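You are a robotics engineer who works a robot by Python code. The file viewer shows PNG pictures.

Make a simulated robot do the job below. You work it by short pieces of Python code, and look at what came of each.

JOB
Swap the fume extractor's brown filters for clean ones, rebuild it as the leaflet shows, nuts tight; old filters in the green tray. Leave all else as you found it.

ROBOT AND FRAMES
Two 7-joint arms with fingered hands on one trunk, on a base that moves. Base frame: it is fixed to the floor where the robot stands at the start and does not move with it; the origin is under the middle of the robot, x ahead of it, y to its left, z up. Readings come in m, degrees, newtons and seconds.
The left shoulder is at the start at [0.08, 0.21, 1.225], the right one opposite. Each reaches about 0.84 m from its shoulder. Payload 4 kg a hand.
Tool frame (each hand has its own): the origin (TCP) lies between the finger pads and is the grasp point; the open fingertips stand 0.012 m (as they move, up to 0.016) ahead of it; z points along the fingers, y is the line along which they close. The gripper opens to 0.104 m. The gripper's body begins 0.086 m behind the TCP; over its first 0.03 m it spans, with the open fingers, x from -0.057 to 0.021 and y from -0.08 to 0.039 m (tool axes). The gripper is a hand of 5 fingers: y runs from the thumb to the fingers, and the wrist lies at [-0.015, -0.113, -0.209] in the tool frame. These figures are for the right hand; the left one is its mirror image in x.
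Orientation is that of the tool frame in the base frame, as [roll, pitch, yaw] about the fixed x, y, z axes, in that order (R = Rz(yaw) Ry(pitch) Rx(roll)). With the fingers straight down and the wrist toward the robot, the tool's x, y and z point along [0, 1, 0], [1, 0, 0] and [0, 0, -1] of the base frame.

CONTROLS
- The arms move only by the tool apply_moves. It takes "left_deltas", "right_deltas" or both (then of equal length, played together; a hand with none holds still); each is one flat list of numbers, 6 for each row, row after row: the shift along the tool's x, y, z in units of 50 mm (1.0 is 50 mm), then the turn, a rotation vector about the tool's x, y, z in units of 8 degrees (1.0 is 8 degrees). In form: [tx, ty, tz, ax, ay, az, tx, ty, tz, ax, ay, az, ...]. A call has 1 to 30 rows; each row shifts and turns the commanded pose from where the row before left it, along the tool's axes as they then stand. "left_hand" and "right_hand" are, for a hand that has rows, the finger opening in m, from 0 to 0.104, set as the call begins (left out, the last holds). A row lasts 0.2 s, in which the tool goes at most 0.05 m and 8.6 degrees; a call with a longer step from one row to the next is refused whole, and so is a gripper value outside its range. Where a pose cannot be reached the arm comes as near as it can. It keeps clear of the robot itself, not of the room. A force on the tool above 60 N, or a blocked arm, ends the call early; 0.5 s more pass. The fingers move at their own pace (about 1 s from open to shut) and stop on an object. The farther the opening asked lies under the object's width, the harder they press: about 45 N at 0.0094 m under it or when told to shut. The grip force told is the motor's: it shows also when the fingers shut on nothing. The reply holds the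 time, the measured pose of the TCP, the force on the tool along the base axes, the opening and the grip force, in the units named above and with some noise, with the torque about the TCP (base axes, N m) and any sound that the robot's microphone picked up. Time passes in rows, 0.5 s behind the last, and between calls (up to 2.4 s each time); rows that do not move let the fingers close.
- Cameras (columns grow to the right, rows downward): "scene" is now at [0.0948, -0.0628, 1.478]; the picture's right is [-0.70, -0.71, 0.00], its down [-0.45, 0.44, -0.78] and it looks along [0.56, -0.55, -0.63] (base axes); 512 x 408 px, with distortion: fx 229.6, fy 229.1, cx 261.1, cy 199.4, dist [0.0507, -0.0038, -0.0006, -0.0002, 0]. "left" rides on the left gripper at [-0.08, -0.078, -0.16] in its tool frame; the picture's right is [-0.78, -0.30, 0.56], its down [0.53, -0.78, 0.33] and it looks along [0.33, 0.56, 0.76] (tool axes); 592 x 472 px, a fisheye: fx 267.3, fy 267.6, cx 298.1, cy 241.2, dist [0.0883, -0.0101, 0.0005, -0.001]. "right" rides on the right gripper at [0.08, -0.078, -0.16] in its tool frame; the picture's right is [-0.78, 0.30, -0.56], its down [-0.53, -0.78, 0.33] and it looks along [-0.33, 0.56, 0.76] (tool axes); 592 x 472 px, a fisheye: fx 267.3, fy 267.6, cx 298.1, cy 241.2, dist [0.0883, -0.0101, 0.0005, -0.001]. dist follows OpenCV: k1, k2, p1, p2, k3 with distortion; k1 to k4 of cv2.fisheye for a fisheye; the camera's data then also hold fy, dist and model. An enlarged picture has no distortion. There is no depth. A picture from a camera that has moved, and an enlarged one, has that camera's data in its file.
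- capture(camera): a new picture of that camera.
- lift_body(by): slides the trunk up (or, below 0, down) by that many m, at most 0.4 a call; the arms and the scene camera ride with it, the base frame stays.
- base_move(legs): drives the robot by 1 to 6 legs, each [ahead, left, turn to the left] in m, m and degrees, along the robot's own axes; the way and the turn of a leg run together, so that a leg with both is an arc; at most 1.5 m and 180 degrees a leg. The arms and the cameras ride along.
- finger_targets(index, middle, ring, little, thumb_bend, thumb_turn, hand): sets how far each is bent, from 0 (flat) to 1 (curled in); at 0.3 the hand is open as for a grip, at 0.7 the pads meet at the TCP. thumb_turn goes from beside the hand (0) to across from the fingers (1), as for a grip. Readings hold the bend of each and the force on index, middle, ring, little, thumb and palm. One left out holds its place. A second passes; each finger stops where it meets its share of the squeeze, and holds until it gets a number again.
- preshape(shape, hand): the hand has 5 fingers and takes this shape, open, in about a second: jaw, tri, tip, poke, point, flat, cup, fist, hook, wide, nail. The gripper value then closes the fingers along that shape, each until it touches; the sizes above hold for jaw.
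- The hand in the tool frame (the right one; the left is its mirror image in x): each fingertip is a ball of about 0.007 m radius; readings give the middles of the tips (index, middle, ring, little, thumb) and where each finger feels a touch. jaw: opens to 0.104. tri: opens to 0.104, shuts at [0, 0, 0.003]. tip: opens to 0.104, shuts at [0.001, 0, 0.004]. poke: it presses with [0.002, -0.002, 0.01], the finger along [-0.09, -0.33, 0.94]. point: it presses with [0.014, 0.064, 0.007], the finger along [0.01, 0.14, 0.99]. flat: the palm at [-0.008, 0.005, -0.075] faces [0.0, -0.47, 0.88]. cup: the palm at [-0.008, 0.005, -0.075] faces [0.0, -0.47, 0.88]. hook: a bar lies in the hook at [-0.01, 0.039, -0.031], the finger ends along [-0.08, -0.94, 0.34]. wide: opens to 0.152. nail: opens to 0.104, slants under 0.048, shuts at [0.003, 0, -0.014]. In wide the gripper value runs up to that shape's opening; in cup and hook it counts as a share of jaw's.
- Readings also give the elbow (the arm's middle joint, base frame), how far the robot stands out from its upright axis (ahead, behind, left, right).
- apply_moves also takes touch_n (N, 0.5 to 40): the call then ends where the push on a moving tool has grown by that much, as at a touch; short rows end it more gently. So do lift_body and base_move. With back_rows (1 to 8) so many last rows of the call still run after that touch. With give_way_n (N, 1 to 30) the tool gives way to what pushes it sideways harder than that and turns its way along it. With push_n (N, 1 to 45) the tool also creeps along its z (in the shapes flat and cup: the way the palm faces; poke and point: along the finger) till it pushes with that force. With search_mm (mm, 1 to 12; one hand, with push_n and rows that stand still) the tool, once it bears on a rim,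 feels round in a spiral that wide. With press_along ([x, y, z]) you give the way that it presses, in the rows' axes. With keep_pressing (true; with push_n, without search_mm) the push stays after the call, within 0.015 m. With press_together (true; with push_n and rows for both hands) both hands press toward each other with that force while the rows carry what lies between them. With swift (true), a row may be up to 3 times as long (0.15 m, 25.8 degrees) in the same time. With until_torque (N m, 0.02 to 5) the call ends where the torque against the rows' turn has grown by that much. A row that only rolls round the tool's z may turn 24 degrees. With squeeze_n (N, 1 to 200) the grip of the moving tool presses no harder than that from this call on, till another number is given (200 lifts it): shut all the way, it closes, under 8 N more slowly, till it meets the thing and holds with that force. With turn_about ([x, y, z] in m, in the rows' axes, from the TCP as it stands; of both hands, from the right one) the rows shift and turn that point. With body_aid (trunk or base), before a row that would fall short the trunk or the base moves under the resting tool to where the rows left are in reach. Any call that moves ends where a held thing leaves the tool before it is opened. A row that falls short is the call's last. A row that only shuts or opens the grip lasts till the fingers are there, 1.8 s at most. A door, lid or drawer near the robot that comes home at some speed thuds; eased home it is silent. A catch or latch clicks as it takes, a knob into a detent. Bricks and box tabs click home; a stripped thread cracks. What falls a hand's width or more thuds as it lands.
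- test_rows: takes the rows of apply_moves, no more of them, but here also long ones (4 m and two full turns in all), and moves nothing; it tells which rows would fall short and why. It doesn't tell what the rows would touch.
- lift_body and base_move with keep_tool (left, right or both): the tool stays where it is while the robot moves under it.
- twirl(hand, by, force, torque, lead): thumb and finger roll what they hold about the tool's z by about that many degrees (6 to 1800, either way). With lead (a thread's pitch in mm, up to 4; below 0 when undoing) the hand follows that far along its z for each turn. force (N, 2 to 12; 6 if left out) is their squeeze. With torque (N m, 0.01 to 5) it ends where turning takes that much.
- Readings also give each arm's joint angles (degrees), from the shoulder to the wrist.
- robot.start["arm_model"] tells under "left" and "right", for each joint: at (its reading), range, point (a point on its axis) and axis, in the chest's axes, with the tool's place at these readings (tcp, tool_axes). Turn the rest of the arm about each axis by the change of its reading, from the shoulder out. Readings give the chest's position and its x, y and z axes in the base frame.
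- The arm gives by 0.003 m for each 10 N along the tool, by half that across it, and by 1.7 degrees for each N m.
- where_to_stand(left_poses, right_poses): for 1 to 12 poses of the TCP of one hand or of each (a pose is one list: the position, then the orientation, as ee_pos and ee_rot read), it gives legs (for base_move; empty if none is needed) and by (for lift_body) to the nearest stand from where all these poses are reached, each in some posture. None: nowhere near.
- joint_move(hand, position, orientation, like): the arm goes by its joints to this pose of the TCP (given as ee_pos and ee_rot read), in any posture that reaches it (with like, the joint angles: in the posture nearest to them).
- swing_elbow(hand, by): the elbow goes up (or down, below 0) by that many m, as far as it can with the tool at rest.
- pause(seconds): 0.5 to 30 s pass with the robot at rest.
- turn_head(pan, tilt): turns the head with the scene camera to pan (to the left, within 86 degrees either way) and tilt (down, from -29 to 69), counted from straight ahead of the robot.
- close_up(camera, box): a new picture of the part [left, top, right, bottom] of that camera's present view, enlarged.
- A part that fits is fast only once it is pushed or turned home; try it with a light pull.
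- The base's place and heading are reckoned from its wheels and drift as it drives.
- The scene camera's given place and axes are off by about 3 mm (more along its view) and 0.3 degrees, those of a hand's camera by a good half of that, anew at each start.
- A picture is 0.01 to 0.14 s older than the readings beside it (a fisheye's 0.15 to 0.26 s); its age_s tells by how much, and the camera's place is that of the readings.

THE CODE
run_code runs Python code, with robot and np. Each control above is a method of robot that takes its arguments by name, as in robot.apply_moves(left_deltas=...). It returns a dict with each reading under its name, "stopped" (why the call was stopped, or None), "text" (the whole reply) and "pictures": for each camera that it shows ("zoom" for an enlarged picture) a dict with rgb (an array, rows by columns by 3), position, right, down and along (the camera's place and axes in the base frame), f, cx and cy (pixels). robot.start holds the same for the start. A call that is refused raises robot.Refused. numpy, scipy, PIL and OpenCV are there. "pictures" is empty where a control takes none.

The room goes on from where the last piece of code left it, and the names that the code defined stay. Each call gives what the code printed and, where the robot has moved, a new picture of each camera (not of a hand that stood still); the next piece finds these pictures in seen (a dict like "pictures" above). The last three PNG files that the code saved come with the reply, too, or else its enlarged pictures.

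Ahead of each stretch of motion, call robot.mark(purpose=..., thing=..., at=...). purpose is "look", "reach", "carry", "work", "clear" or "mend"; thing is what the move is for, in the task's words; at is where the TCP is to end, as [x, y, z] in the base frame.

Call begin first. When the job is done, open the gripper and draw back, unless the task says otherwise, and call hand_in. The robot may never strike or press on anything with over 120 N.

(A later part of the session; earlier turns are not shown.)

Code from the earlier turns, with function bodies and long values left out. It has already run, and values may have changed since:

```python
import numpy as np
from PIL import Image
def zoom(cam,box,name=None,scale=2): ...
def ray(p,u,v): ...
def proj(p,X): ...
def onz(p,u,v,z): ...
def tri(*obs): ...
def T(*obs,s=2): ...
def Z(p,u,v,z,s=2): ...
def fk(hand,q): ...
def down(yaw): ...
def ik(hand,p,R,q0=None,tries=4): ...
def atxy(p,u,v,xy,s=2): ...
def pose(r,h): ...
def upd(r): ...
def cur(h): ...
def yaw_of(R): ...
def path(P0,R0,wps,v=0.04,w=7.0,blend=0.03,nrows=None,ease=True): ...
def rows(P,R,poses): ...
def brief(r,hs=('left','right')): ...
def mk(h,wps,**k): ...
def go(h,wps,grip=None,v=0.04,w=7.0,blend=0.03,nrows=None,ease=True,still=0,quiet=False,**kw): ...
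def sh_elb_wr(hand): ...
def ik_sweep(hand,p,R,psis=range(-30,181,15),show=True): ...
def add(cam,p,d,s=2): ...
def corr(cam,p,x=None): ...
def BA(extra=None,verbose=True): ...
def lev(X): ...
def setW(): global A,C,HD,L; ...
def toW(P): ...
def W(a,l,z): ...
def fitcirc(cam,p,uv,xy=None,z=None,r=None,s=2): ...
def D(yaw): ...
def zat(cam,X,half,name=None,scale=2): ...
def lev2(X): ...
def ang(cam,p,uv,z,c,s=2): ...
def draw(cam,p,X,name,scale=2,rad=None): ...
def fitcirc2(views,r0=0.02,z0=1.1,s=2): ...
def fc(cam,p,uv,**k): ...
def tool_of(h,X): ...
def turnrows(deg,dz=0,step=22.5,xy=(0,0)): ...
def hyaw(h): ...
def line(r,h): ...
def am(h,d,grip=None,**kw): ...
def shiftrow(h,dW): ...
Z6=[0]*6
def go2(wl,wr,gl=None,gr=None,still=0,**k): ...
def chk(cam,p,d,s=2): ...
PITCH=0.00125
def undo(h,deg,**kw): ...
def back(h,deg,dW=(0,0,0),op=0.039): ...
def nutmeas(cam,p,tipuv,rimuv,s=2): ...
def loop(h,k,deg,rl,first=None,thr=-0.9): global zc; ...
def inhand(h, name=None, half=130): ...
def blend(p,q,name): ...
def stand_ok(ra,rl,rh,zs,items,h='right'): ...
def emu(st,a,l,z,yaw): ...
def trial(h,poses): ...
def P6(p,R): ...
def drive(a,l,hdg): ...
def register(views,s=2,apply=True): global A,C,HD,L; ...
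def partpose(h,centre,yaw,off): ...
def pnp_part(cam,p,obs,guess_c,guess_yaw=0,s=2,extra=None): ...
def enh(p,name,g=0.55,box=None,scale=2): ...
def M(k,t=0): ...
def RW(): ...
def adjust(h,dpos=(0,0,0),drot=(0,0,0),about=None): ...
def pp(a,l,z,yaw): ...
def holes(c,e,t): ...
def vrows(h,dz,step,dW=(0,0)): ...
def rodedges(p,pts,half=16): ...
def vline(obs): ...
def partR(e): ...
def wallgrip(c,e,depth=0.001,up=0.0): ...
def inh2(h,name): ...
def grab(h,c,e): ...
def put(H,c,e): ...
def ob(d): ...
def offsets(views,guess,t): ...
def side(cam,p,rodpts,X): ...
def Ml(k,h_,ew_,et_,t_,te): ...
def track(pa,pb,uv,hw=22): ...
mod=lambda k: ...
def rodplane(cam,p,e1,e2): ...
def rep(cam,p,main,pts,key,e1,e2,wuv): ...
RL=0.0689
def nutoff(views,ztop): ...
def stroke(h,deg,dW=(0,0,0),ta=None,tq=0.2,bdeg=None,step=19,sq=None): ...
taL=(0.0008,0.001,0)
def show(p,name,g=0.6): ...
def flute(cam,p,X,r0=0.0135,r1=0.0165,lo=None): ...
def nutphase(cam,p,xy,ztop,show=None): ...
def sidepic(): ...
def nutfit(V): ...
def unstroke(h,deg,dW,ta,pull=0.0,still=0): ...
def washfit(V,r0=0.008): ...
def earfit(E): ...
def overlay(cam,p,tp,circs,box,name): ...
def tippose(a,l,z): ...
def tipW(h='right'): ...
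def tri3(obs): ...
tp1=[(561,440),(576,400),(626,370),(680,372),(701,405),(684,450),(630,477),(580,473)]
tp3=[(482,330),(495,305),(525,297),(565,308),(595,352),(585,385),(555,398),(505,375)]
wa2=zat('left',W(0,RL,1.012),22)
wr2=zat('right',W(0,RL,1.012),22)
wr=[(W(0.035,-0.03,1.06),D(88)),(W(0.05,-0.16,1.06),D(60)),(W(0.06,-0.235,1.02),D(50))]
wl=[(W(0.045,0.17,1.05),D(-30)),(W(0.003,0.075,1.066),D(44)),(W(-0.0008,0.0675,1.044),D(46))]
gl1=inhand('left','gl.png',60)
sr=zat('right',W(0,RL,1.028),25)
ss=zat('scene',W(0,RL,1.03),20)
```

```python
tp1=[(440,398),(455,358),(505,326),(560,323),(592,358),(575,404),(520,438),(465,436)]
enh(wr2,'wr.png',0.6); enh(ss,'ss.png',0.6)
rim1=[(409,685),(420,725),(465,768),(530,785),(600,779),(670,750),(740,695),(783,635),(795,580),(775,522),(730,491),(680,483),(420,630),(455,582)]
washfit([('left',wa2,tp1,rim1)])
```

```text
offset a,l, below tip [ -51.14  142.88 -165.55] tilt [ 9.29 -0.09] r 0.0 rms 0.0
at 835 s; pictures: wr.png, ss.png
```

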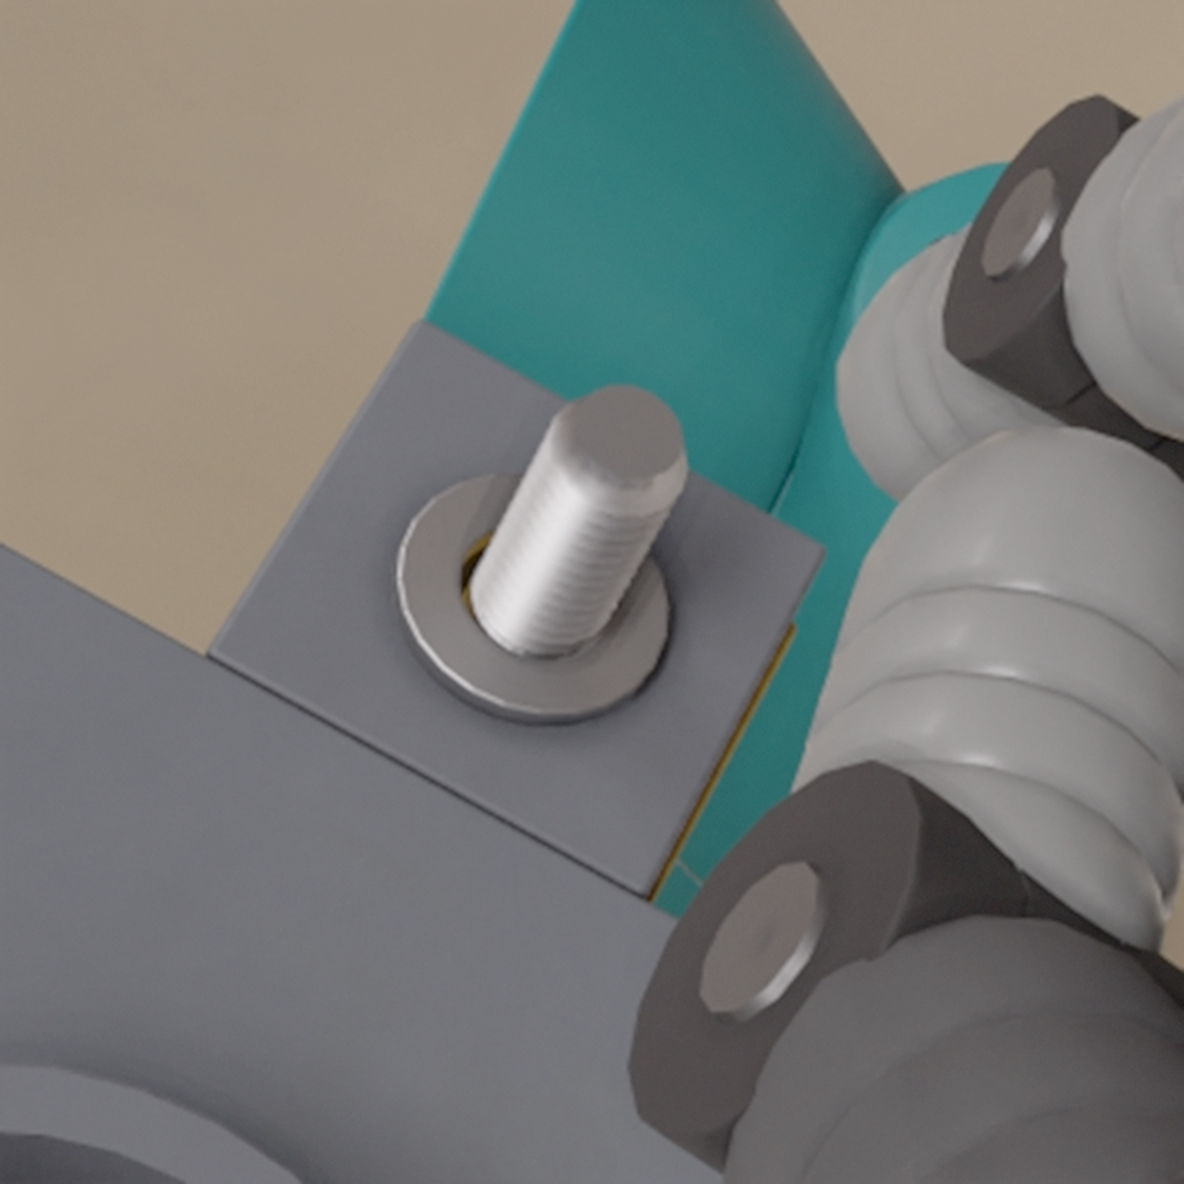

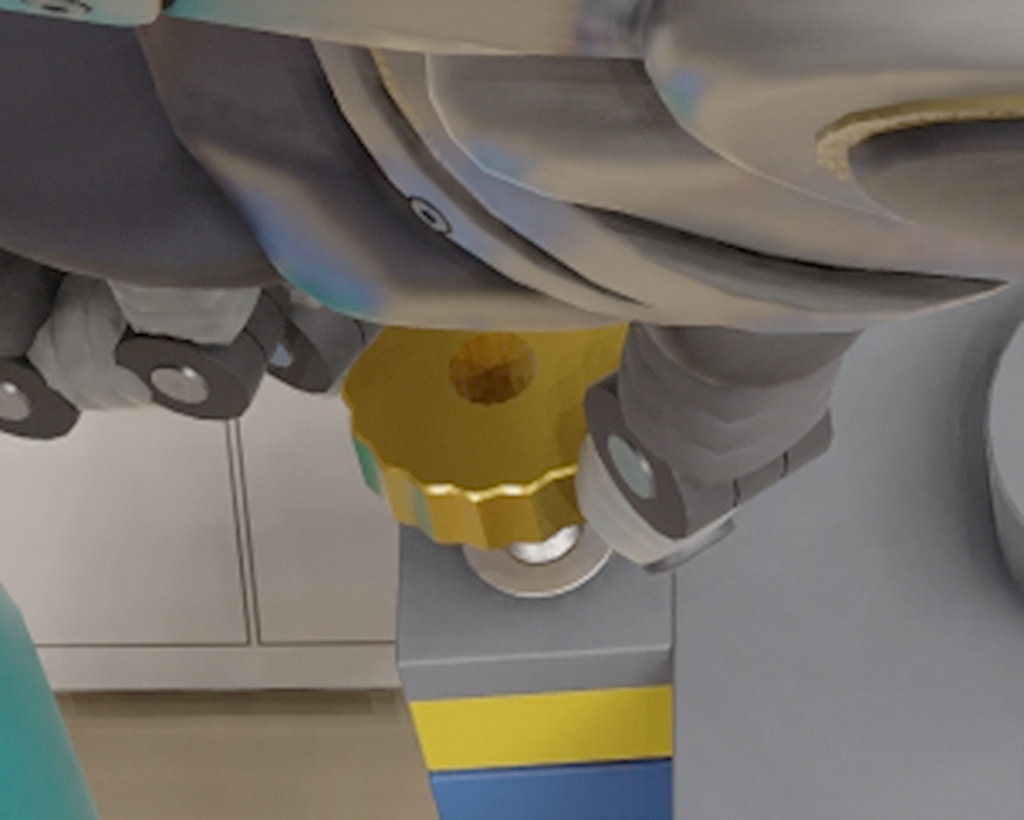

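```python
washfit([('left',wa2,tp1,rim1),('right',wr2,[(577,420),(590,393),(625,385),(662,398),(685,440),(675,475),(643,487),(597,463)],[(398,575),(408,525),(445,490),(495,475),(412,630),(455,680),(510,708),(565,713),(625,693),(662,650),(668,610)])])
dx=nutoff([('left',gl1,(517,599),[(745,597),(760,602)],[(724,689),(745,694)]),('right',sr,(513,70),[(466,480),(451,750)],[(616,570),(597,815)]),('scene',ss,(492,367),[(506,541),(507,545)],[(578,526),(578,530)])],1.0445)
```

```text
offset a,l, below tip [-0.55 -0.05 17.27] tilt [0.69 0.85] r 7.97 rms 0.099
left n [1.   0.02] rod-nut 2.64 nut [-0.005   0.0686  1.0445]
right n [ 0.99 -0.15] rod-nut 2.83 nut [-0.0062  0.0659  1.0445]
scene n [ 0.22 -0.98] rod-nut 0.99 nut [-0.0046  0.0691  1.0445]
move [ 2.72 -0.42] res [ 0.07 -0.08  0.01]
at 835 s; pictures: none, as the robot has not moved
```

```python
tgt=toW(cur('left')[0])[:2]+dx
r=am('left',shiftrow('left',(dx[0]*0.5,dx[1]*0.5-0.0005,-0.0006))*2)
e_=tgt-toW(cur('left')[0])[:2]; print(e_)
d=shiftrow('left',(e_[0]*0.4,e_[1]*0.4,-0.0005))*2+vrows('left',-0.003,0.001)+vrows('left',-0.014,0.002)
r=am('left',d,touch_n=2.5)
gl1=inhand('left','gl.png',60)
sr=zat('right',W(0,RL,1.028),25); enh(sr,'sr.png',0.6)
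```

```text
835.7 W [0.0007 0.0632 1.0415] yaw 46.0 F [-0.6, -0.7, -0.5] Tz -0.04 w 0.0225 ff [6.5, 8.1, 0.1, 0.1, 12.1, 0.1] 
[-0.0009  0.001 ]
838.6 W [0.0017 0.0639 1.0283] yaw 46.0 F [-1.0, -0.5, -0.5] Tz -0.03 w 0.0226 ff [6.1, 8.3, 0.1, 0.0, 12.0, 0.0] ["stopped in row 12 (left hand): the force on the tool changed by as much as was asked; the commanded pose now lies on the row's line, as far along as the tool got"]
at 839 s; pictures: scene, left, gl.png, sr.png
```

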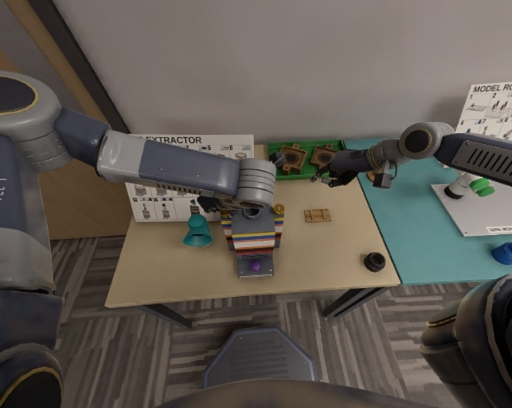

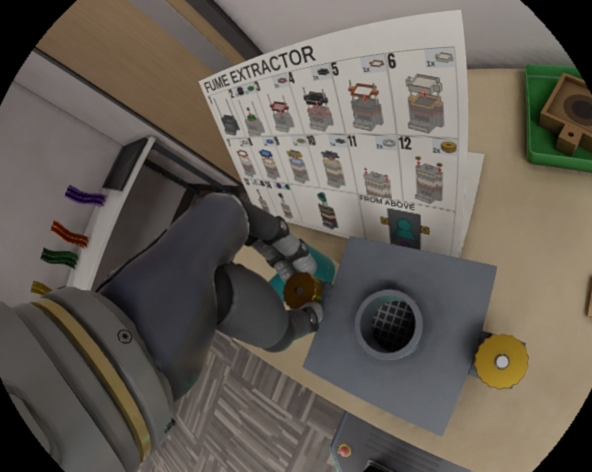

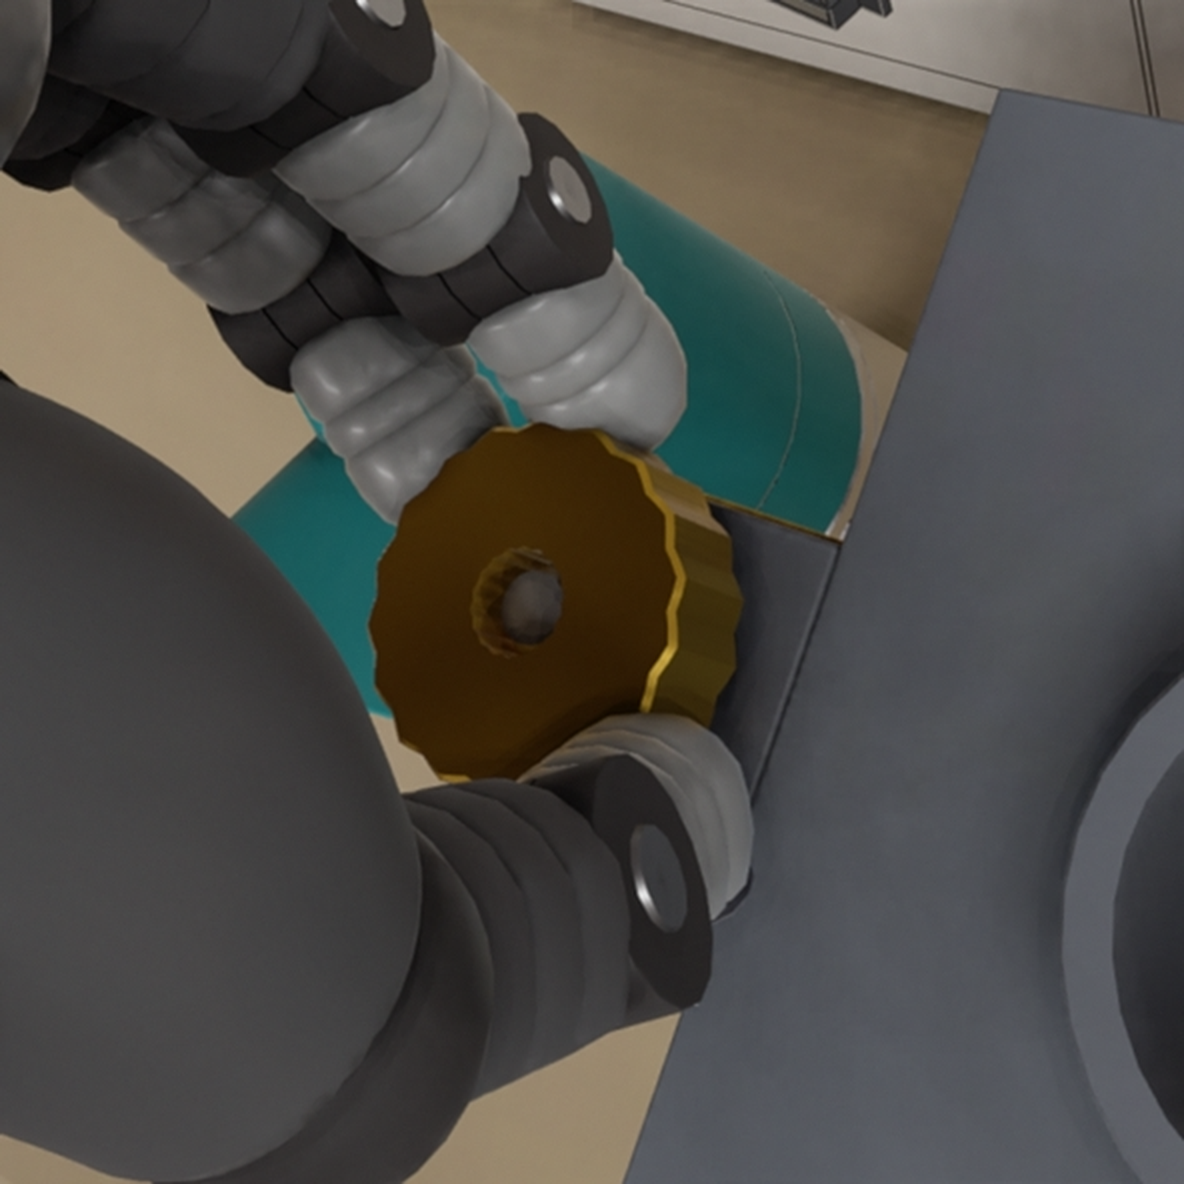

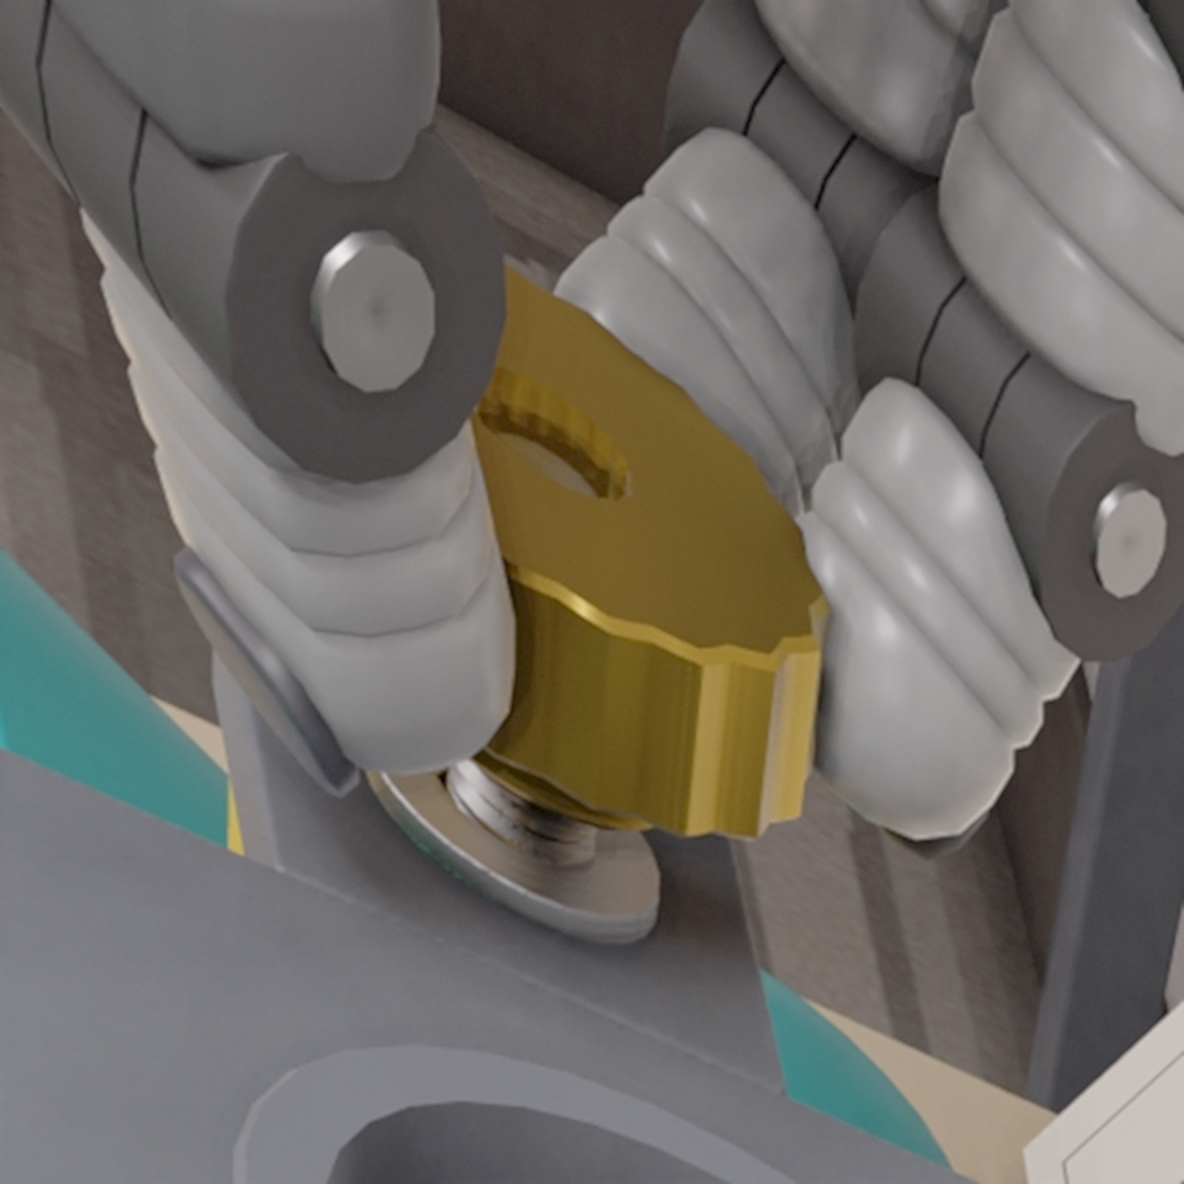

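```python
robot.mark(purpose='work',thing='left brass nut',at=[float(x) for x in W(0,RL,1.022)])
r=am('left',[0,0,0.0010/0.05,0,0,0]+turnrows(224,PITCH*224/360+0.0002,step=19),until_torque=0.25,turn_about=[0.0037,0.0014,0])
log=[inhand('left',None,30)]
if not r['stopped']:
    for i in range(5):
        e_=np.array([0.0003,0.0688,1.0262-0.0008*i])-toW(cur('left')[0])
        e_=e_*(0.9 if i==0 else 0.35)+(np.array([0,0,0.0009]) if i==0 else 0)
        r=stroke('left',224,e_,taL)
        log.append(inhand('left',None,30))
        if r['stopped'] or 'heard' in r['text']: break
Image.fromarray(np.hstack([(255*(p['rgb'][146:446,106:406]/255.)**0.6).astype(np.uint8) for p in log])).save('cmp.png')
gl1=inhand('left',None,40); enh(gl1,'gl.png',0.6)
sr=zat('right',W(0,RL,1.018),22); enh(sr,'sr.png',0.6)
```

```text
841.9 W [-0.0004  0.0726  1.0268] yaw -178.2 F [1.6, 0.4, 2.4] Tz 0.05 w 0.0216 ff [4.5, 9.0, 0.1, 0.0, 13.0, 0.0] 
846.3 W [-0.0004  0.0671  1.0264] yaw 45.8 F [-0.2, -0.6, -0.4] Tz 0.0 w 0.0399 ff [0.0, 0.0, 0.0, 0.0, 0.1, 0.0] 
850.3 W [-0.      0.0719  1.0242] yaw -178.3 F [1.8, 6.0, 2.2] Tz 0.01 w 0.0216 ff [5.5, 8.5, 0.1, 0.0, 13.6, 0.0] 
855.1 W [-0.0004  0.0655  1.0254] yaw 45.8 F [0.1, -0.1, 0.3] Tz -0.02 w 0.0386 ff [0.0, 0.0, 0.1, 0.0, 0.0, 0.0] 
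859.2 W [0.0011 0.0701 1.025 ] yaw -178.0 F [-1.2, 4.3, 1.3] Tz 0.02 w 0.0219 ff [8.1, 6.8, 0.0, 0.0, 11.6, 0.0] 
864.9 W [-0.0003  0.0657  1.025 ] yaw 46.0 F [-0.1, 0.3, 0.7] Tz 0.0 w 0.0387 ff [0.1, 0.0, 0.1, 0.0, 0.0, 0.0] 
869.0 W [0.0001 0.0718 1.0237] yaw -178.2 F [0.0, 6.7, 0.2] Tz 0.05 w 0.0213 ff [7.1, 8.2, 0.0, 0.0, 14.1, 0.1] 
873.9 W [-0.0006  0.0632  1.0225] yaw 45.8 F [0.1, 0.3, 0.0] Tz 0.0 w 0.0402 ff [0.0, 0.0, 0.1, 0.0, 0.0, 0.0] 
878.5 W [0.0019 0.0734 1.0212] yaw -178.0 F [6.5, 8.6, 1.6] Tz 0.0 w 0.0247 ff [3.9, 5.2, 0.0, 0.0, 13.0, 0.0] 
884.0 W [-0.0017  0.0621  1.023 ] yaw 45.6 F [0.1, 1.0, 0.2] Tz -0.01 w 0.0397 ff [0.1, 0.0, 0.1, 0.0, 0.1, 0.0] 
888.9 W [0.0015 0.0726 1.0202] yaw -178.4 F [4.4, 9.2, 1.6] Tz -0.01 w 0.0224 ff [5.8, 4.7, 0.0, 0.0, 13.8, 0.0]
at 889 s; pictures: scene, left, cmp.png, gl.png, sr.png
```

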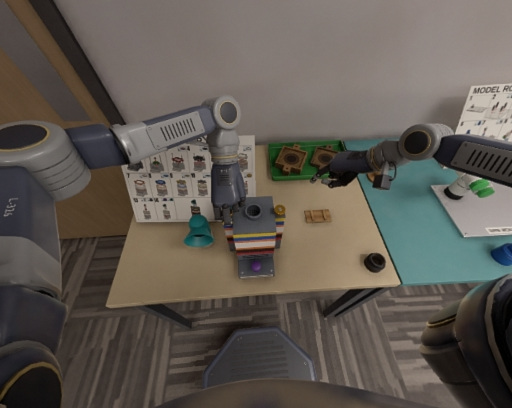

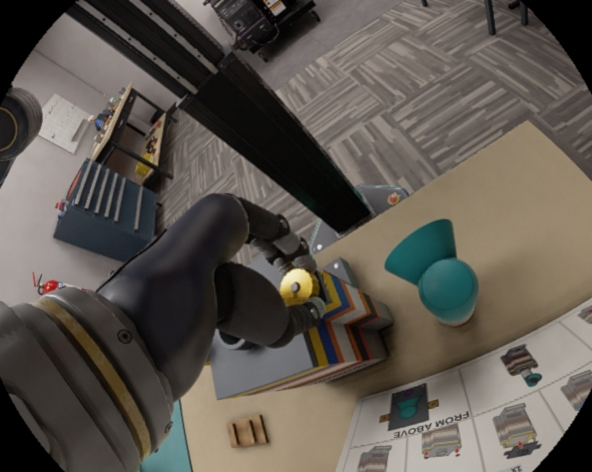

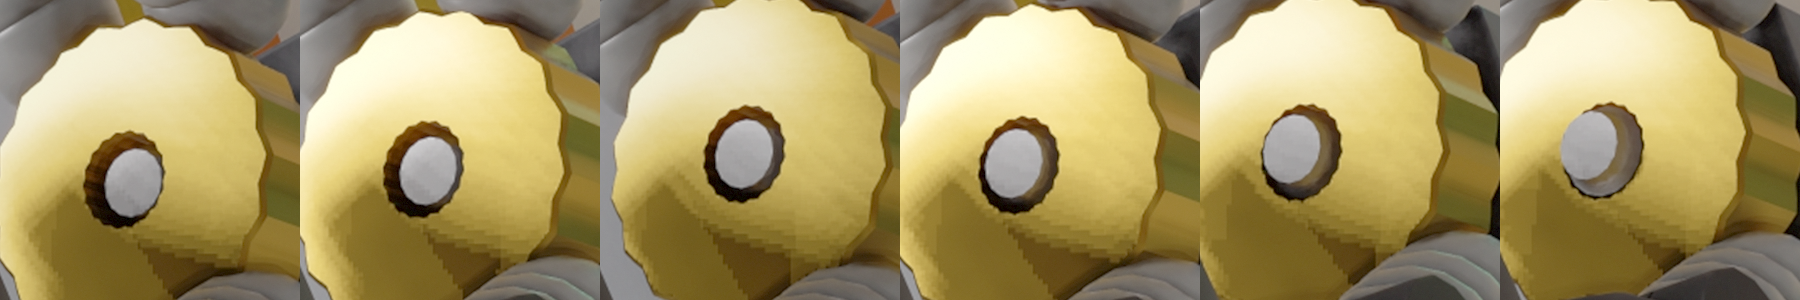

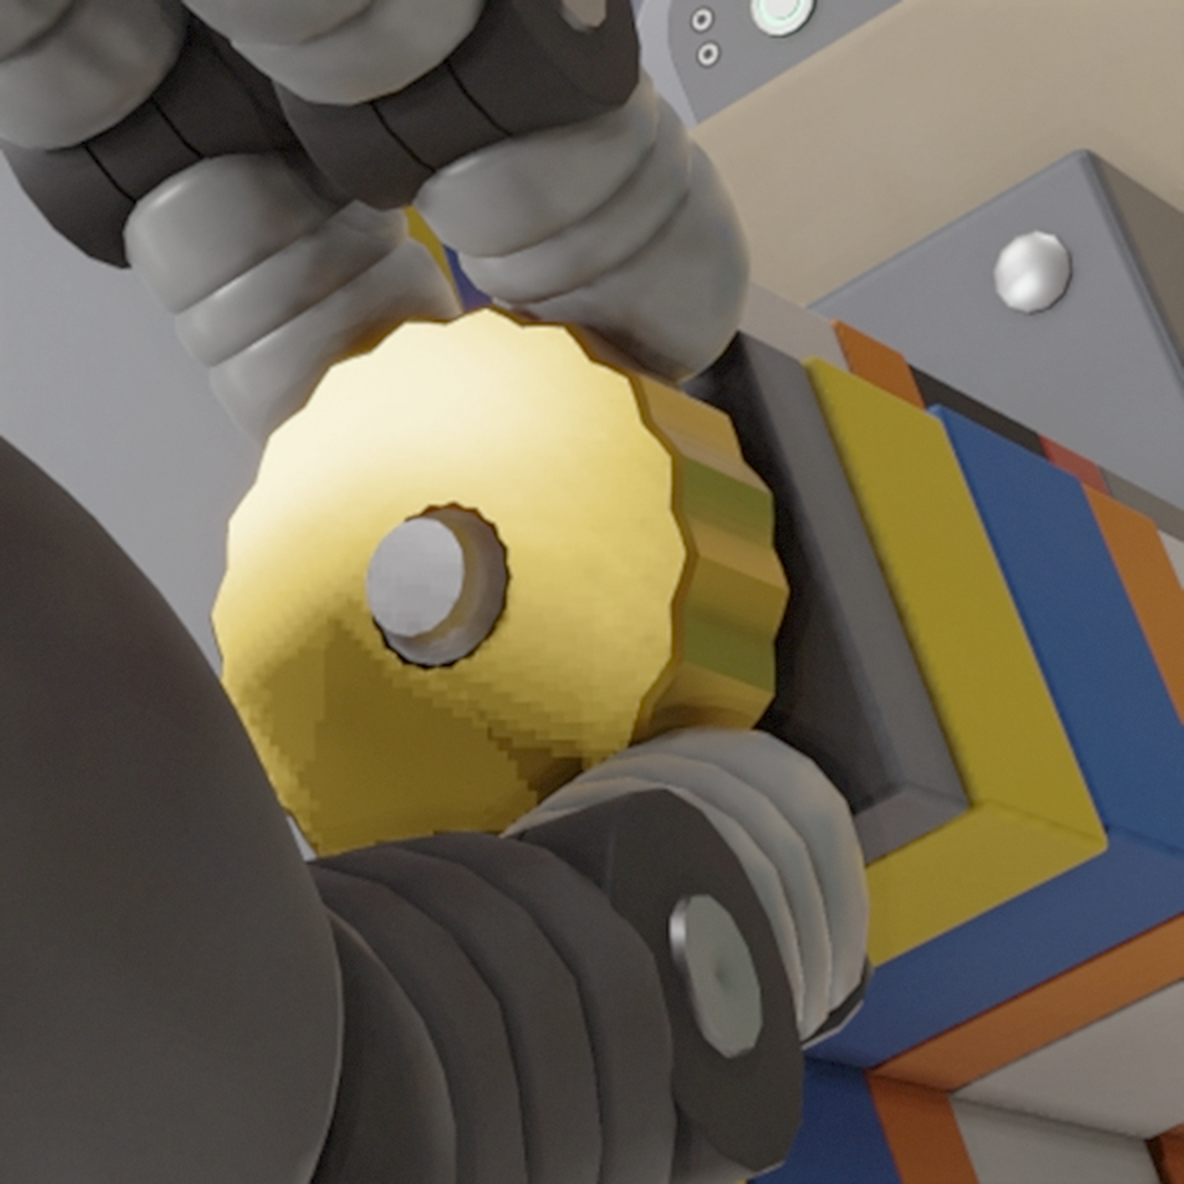

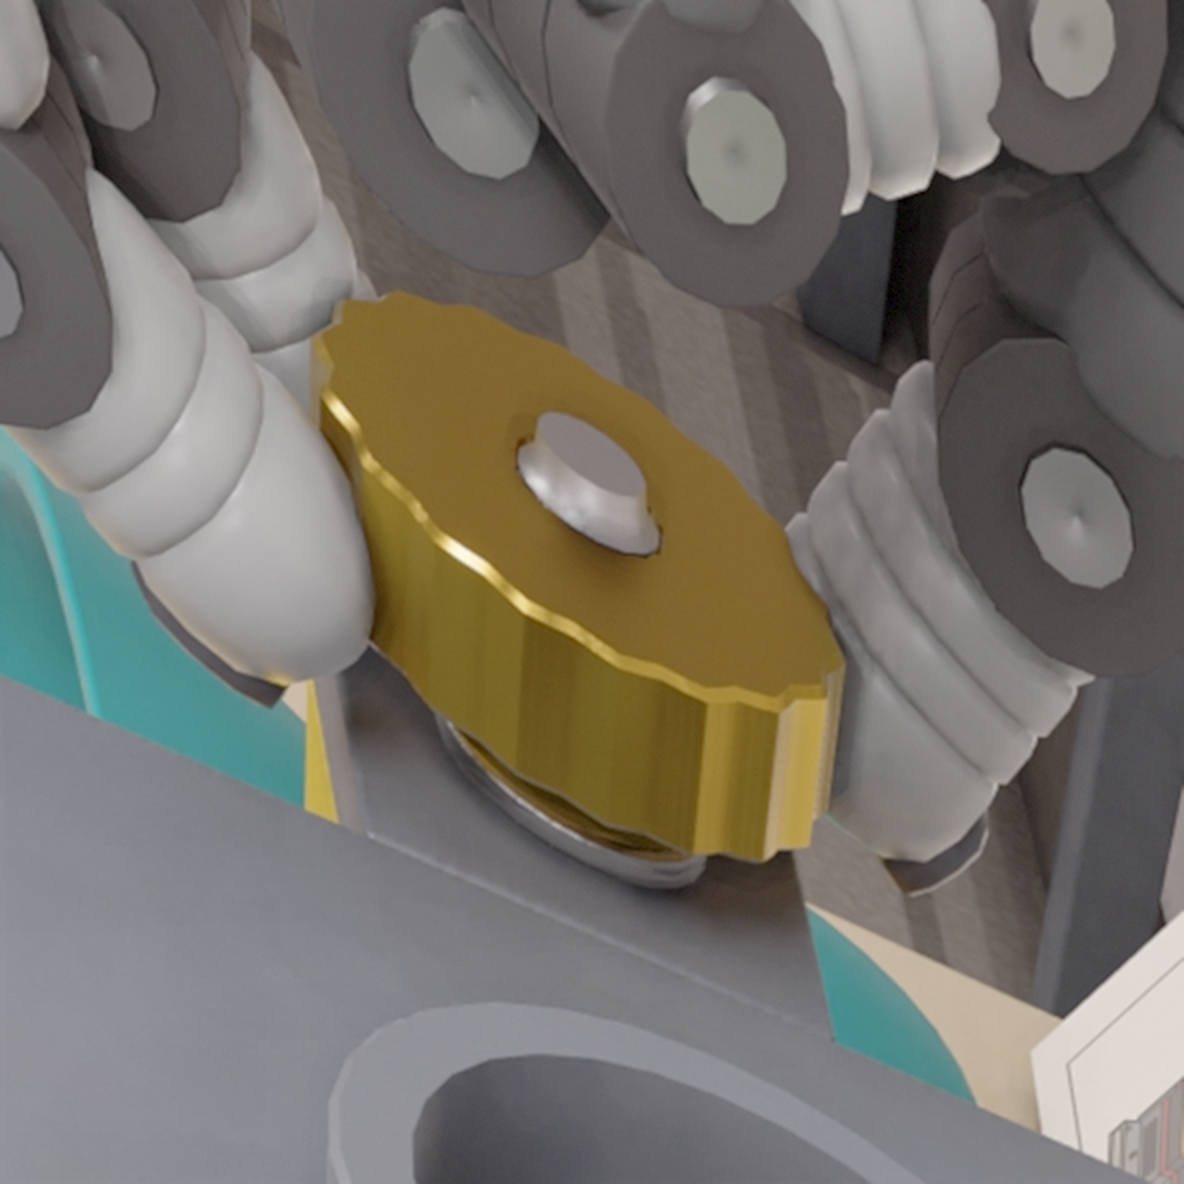

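```python
r=am('left',Z6+shiftrow('left',(0.0008,0.0045,0.0012))+turnrows(-224,0,step=23.9),0.041,turn_about=list(taL))
e_=np.array([-0.0005,0.0675,1.0222])-toW(cur('left')[0]); print(e_)
r=am('left',shiftrow('left',e_*0.6)+Z6+turnrows(224,0.0007,step=10),0.0,until_torque=0.2,turn_about=list(taL))
print(r['left_fingertips'])
gl1=inhand('left',None,40); enh(gl1,'gl.png',0.6)
sr=zat('right',W(0,RL,1.018),22); enh(sr,'sr.png',0.6)
```

```text
894.6 W [0.0003 0.0691 1.0226] yaw 45.7 F [-0.5, 0.6, 0.0] Tz 0.0 w 0.0399 ff [0.0, 0.0, 0.1, 0.0, 0.1, 0.0] 
[-0.0008 -0.0016 -0.0004]
901.4 W [0.001  0.0705 1.0212] yaw -177.9 F [-0.8, 5.5, 0.4] Tz 0.17 w 0.0211 ff [5.7, 9.8, 0.1, 0.0, 14.4, 0.1] 
[[-0.0094, 0.015, 0.0038], [0.0075, 0.0193, 0.0041], [0.0251, -0.0048, -0.0661], [0.0368, -0.0048, -0.0704], [-0.0007, -0.0175, 0.0022]]
at 901 s; pictures: scene, gl.png, sr.png
```

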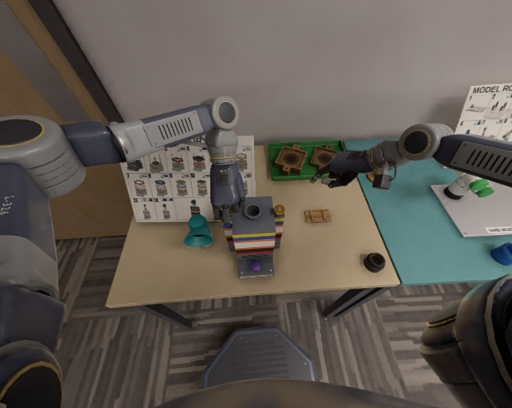

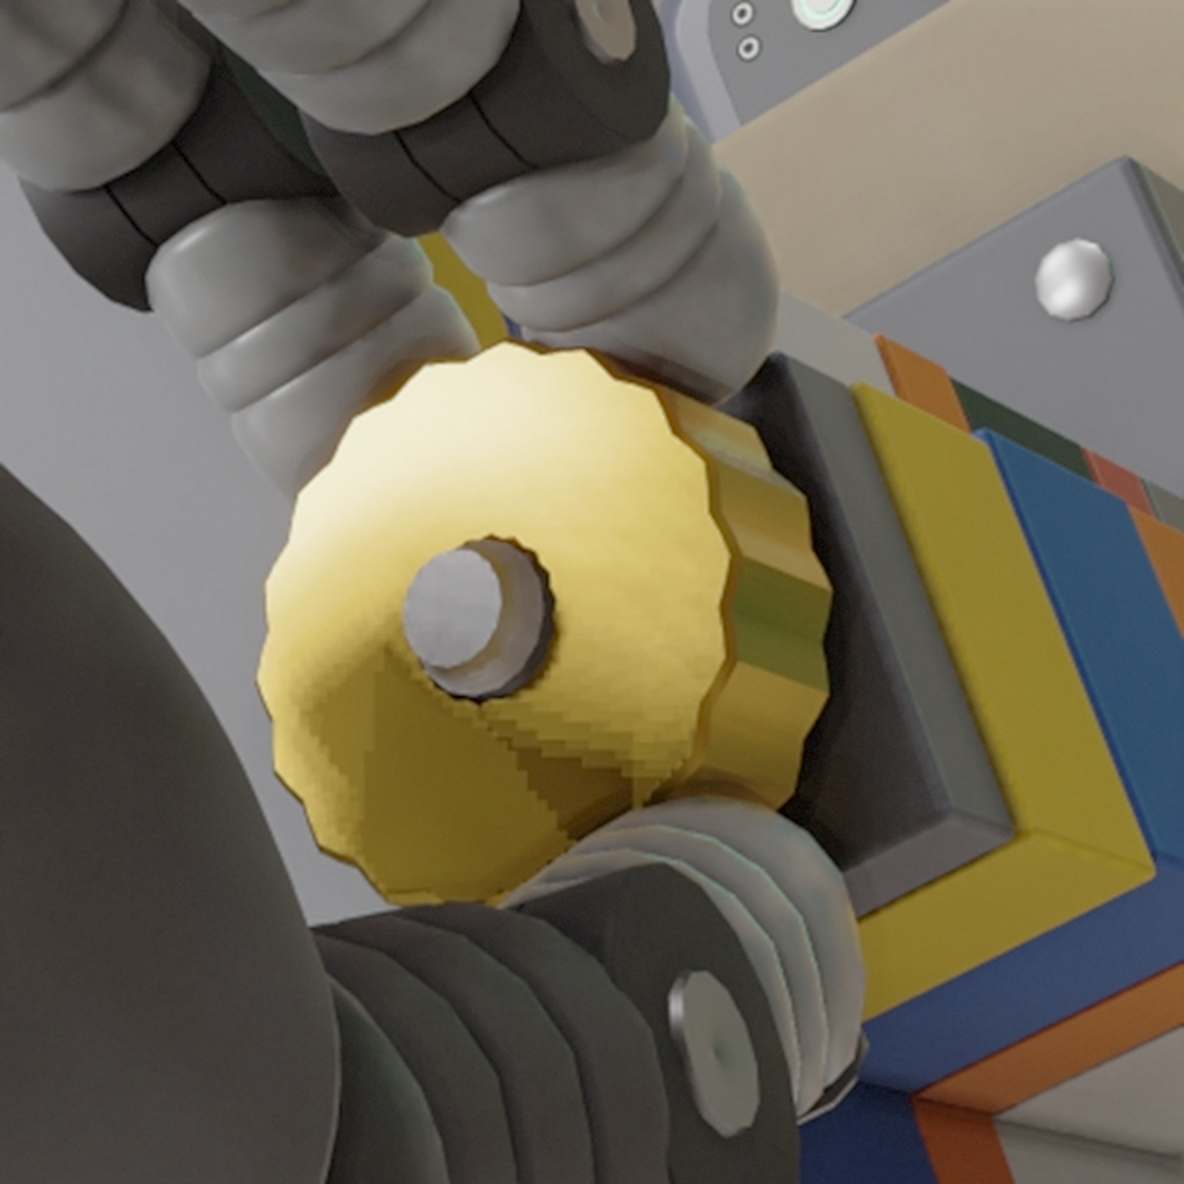

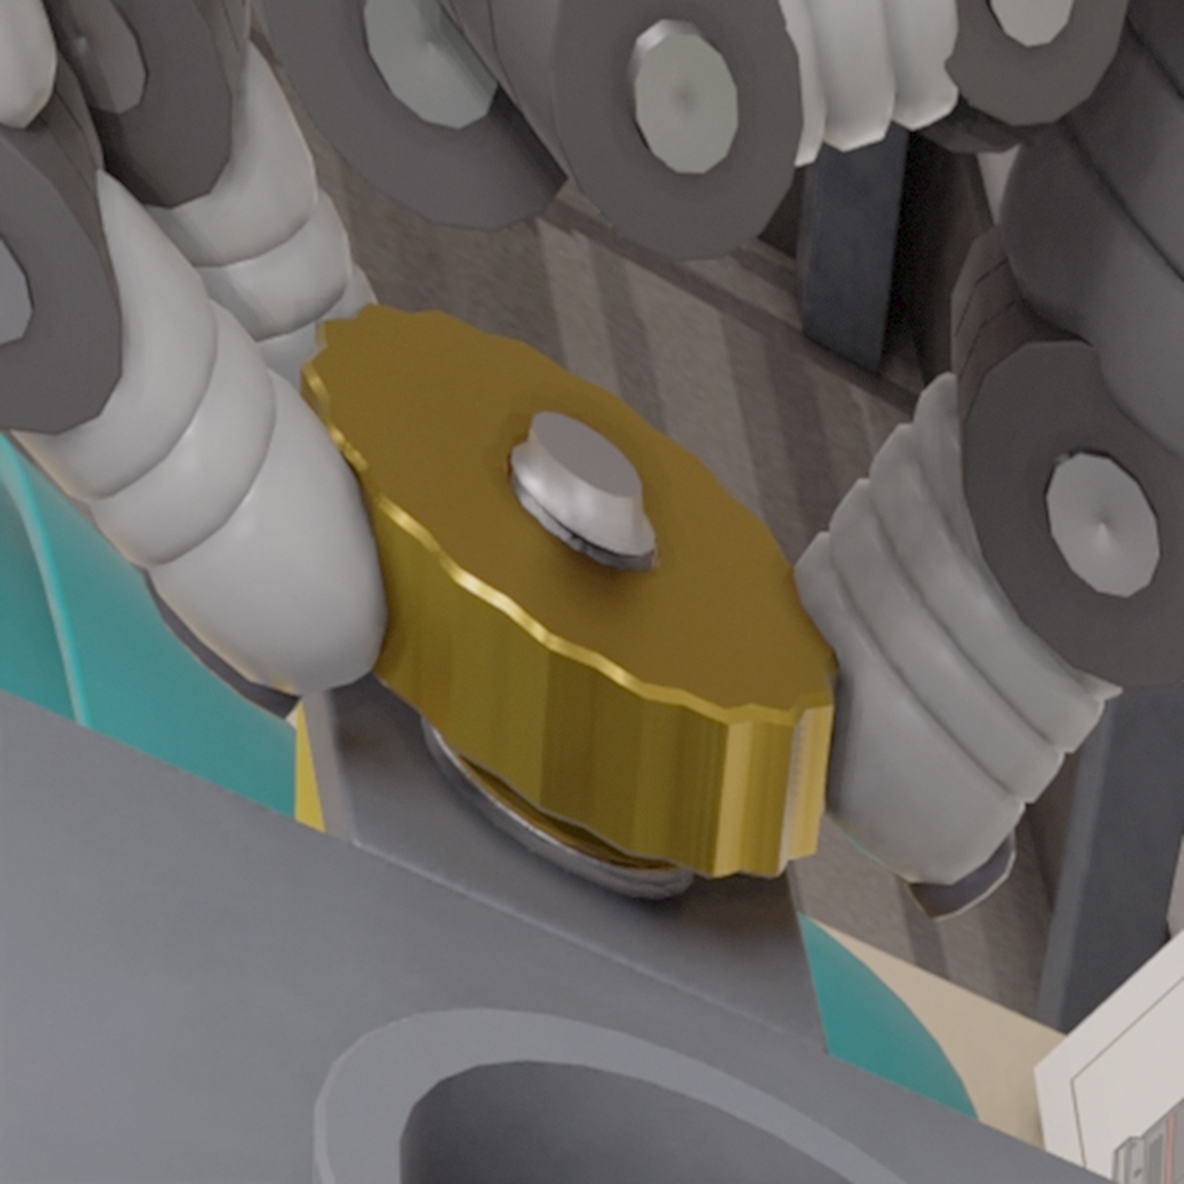

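```python
nutmeas('left',gl1,[(403,615),(417,568),(455,547),(488,565),(501,605),(487,648),(450,669),(417,654)],[(508,340),(588,349),(660,390),(712,462),(736,555),(734,660),(697,755),(390,897),(318,846),(273,770),(257,683),(264,590),(298,495),(353,417),(428,362)])
d=turnrows(24,0.0001,step=6)
t=robot.test_rows(left_deltas=d)['text']; print(t[:150])
if 'every row is in reach' in t:
    r=am('left',d+Z6*2,until_torque=0.06,turn_about=[0.002,0.001,0]); print(r['left_fingertips'])
    gl1=inhand('left',None,40); enh(gl1,'gl.png',0.6)
```

```text
tipW [-0.0004  0.0657  1.0259] protrusion mm 3.35 r 14.94 res 0.17
every row is in reach
left fingertips at the last pose, as now bent (base frame): [[0.57, -0.498, 1.018], [0.555, -0.509, 1.018], [0.562, -0.537, 1.08
902.9 W [0.0018 0.069  1.0227] yaw 157.8 F [-2.2, 2.0, 0.2] Tz 0.05 w 0.0211 ff [8.5, 8.5, 0.1, 0.0, 11.2, 0.1] 
[[-0.0104, 0.016, 0.004], [0.0075, 0.0193, 0.0041], [0.0251, -0.0048, -0.0661], [0.0368, -0.0048, -0.0704], [0.0048, -0.0184, 0.0014]]
at 904 s; pictures: scene, left, gl.png
```

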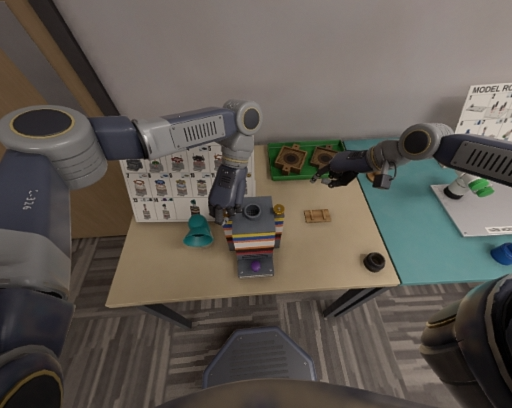

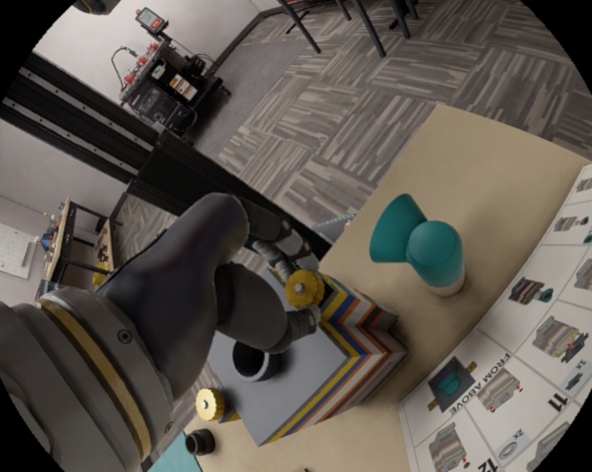

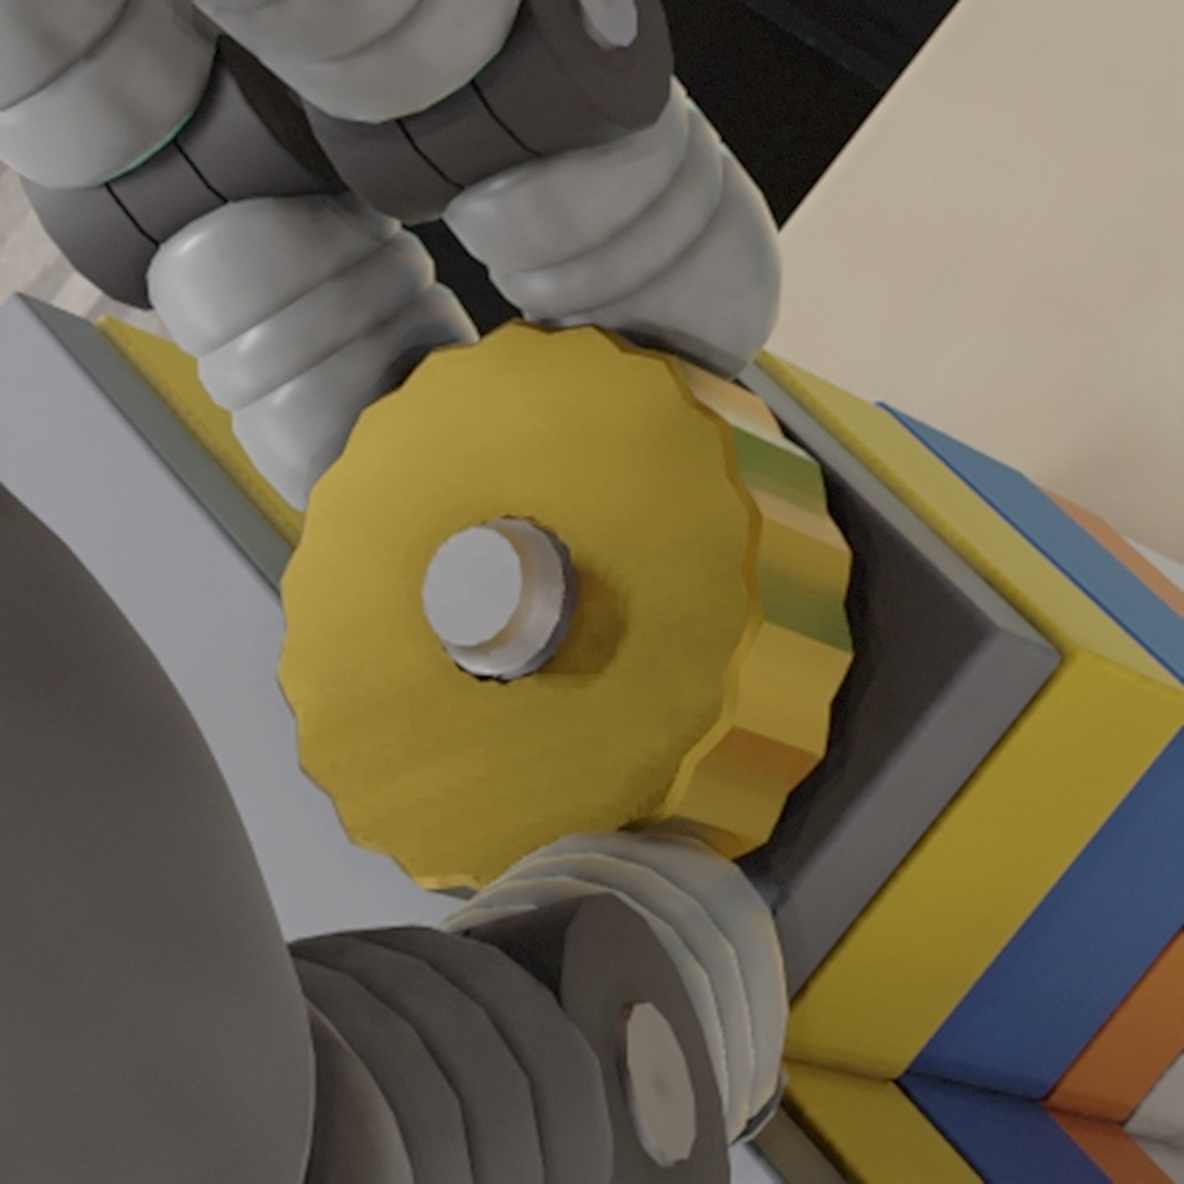

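```python
r=am('left',Z6+shiftrow('left',(0.0,0.0,0.0))+turnrows(-143,0,step=23.9),0.041,turn_about=list(taL))
e_=np.array([-0.0005,0.0675,1.0222])-toW(cur('left')[0]); print(e_)
r=am('left',shiftrow('left',e_*0.6)+Z6+turnrows(112,0.0003,step=8),0.0,until_torque=0.2,turn_about=list(taL))
print(r['left_fingertips'])
gl1=inhand('left',None,40); enh(gl1,'gl.png',0.6)
sr=zat('right',W(0,RL,1.018),22); enh(sr,'sr.png',0.6)
```

```text
908.1 W [-0.0006  0.069   1.0223] yaw -59.3 F [0.0, -0.3, -1.1] Tz 0.01 w 0.0421 ff [0.0, 0.0, 0.1, 0.0, 0.1, 0.0] 
[ 0.0001 -0.0015 -0.0001]
910.9 W [-0.0028  0.0671  1.0205] yaw -92.5 F [-2.8, 0.3, -0.4] Tz 0.18 w 0.018 ff [5.7, 11.7, 0.0, 0.0, 16.8, 0.1] ['stopped in row 7 (left hand): the torque grew by the amount asked; the commanded pose is now the measured one']
[[-0.0093, 0.015, 0.0042], [0.0088, 0.0163, 0.0036], [0.0247, -0.0058, -0.0654], [0.0366, -0.0055, -0.0697], [-0.004, -0.0202, 0.0026]]
at 911 s; pictures: scene, left, gl.png, sr.png
```

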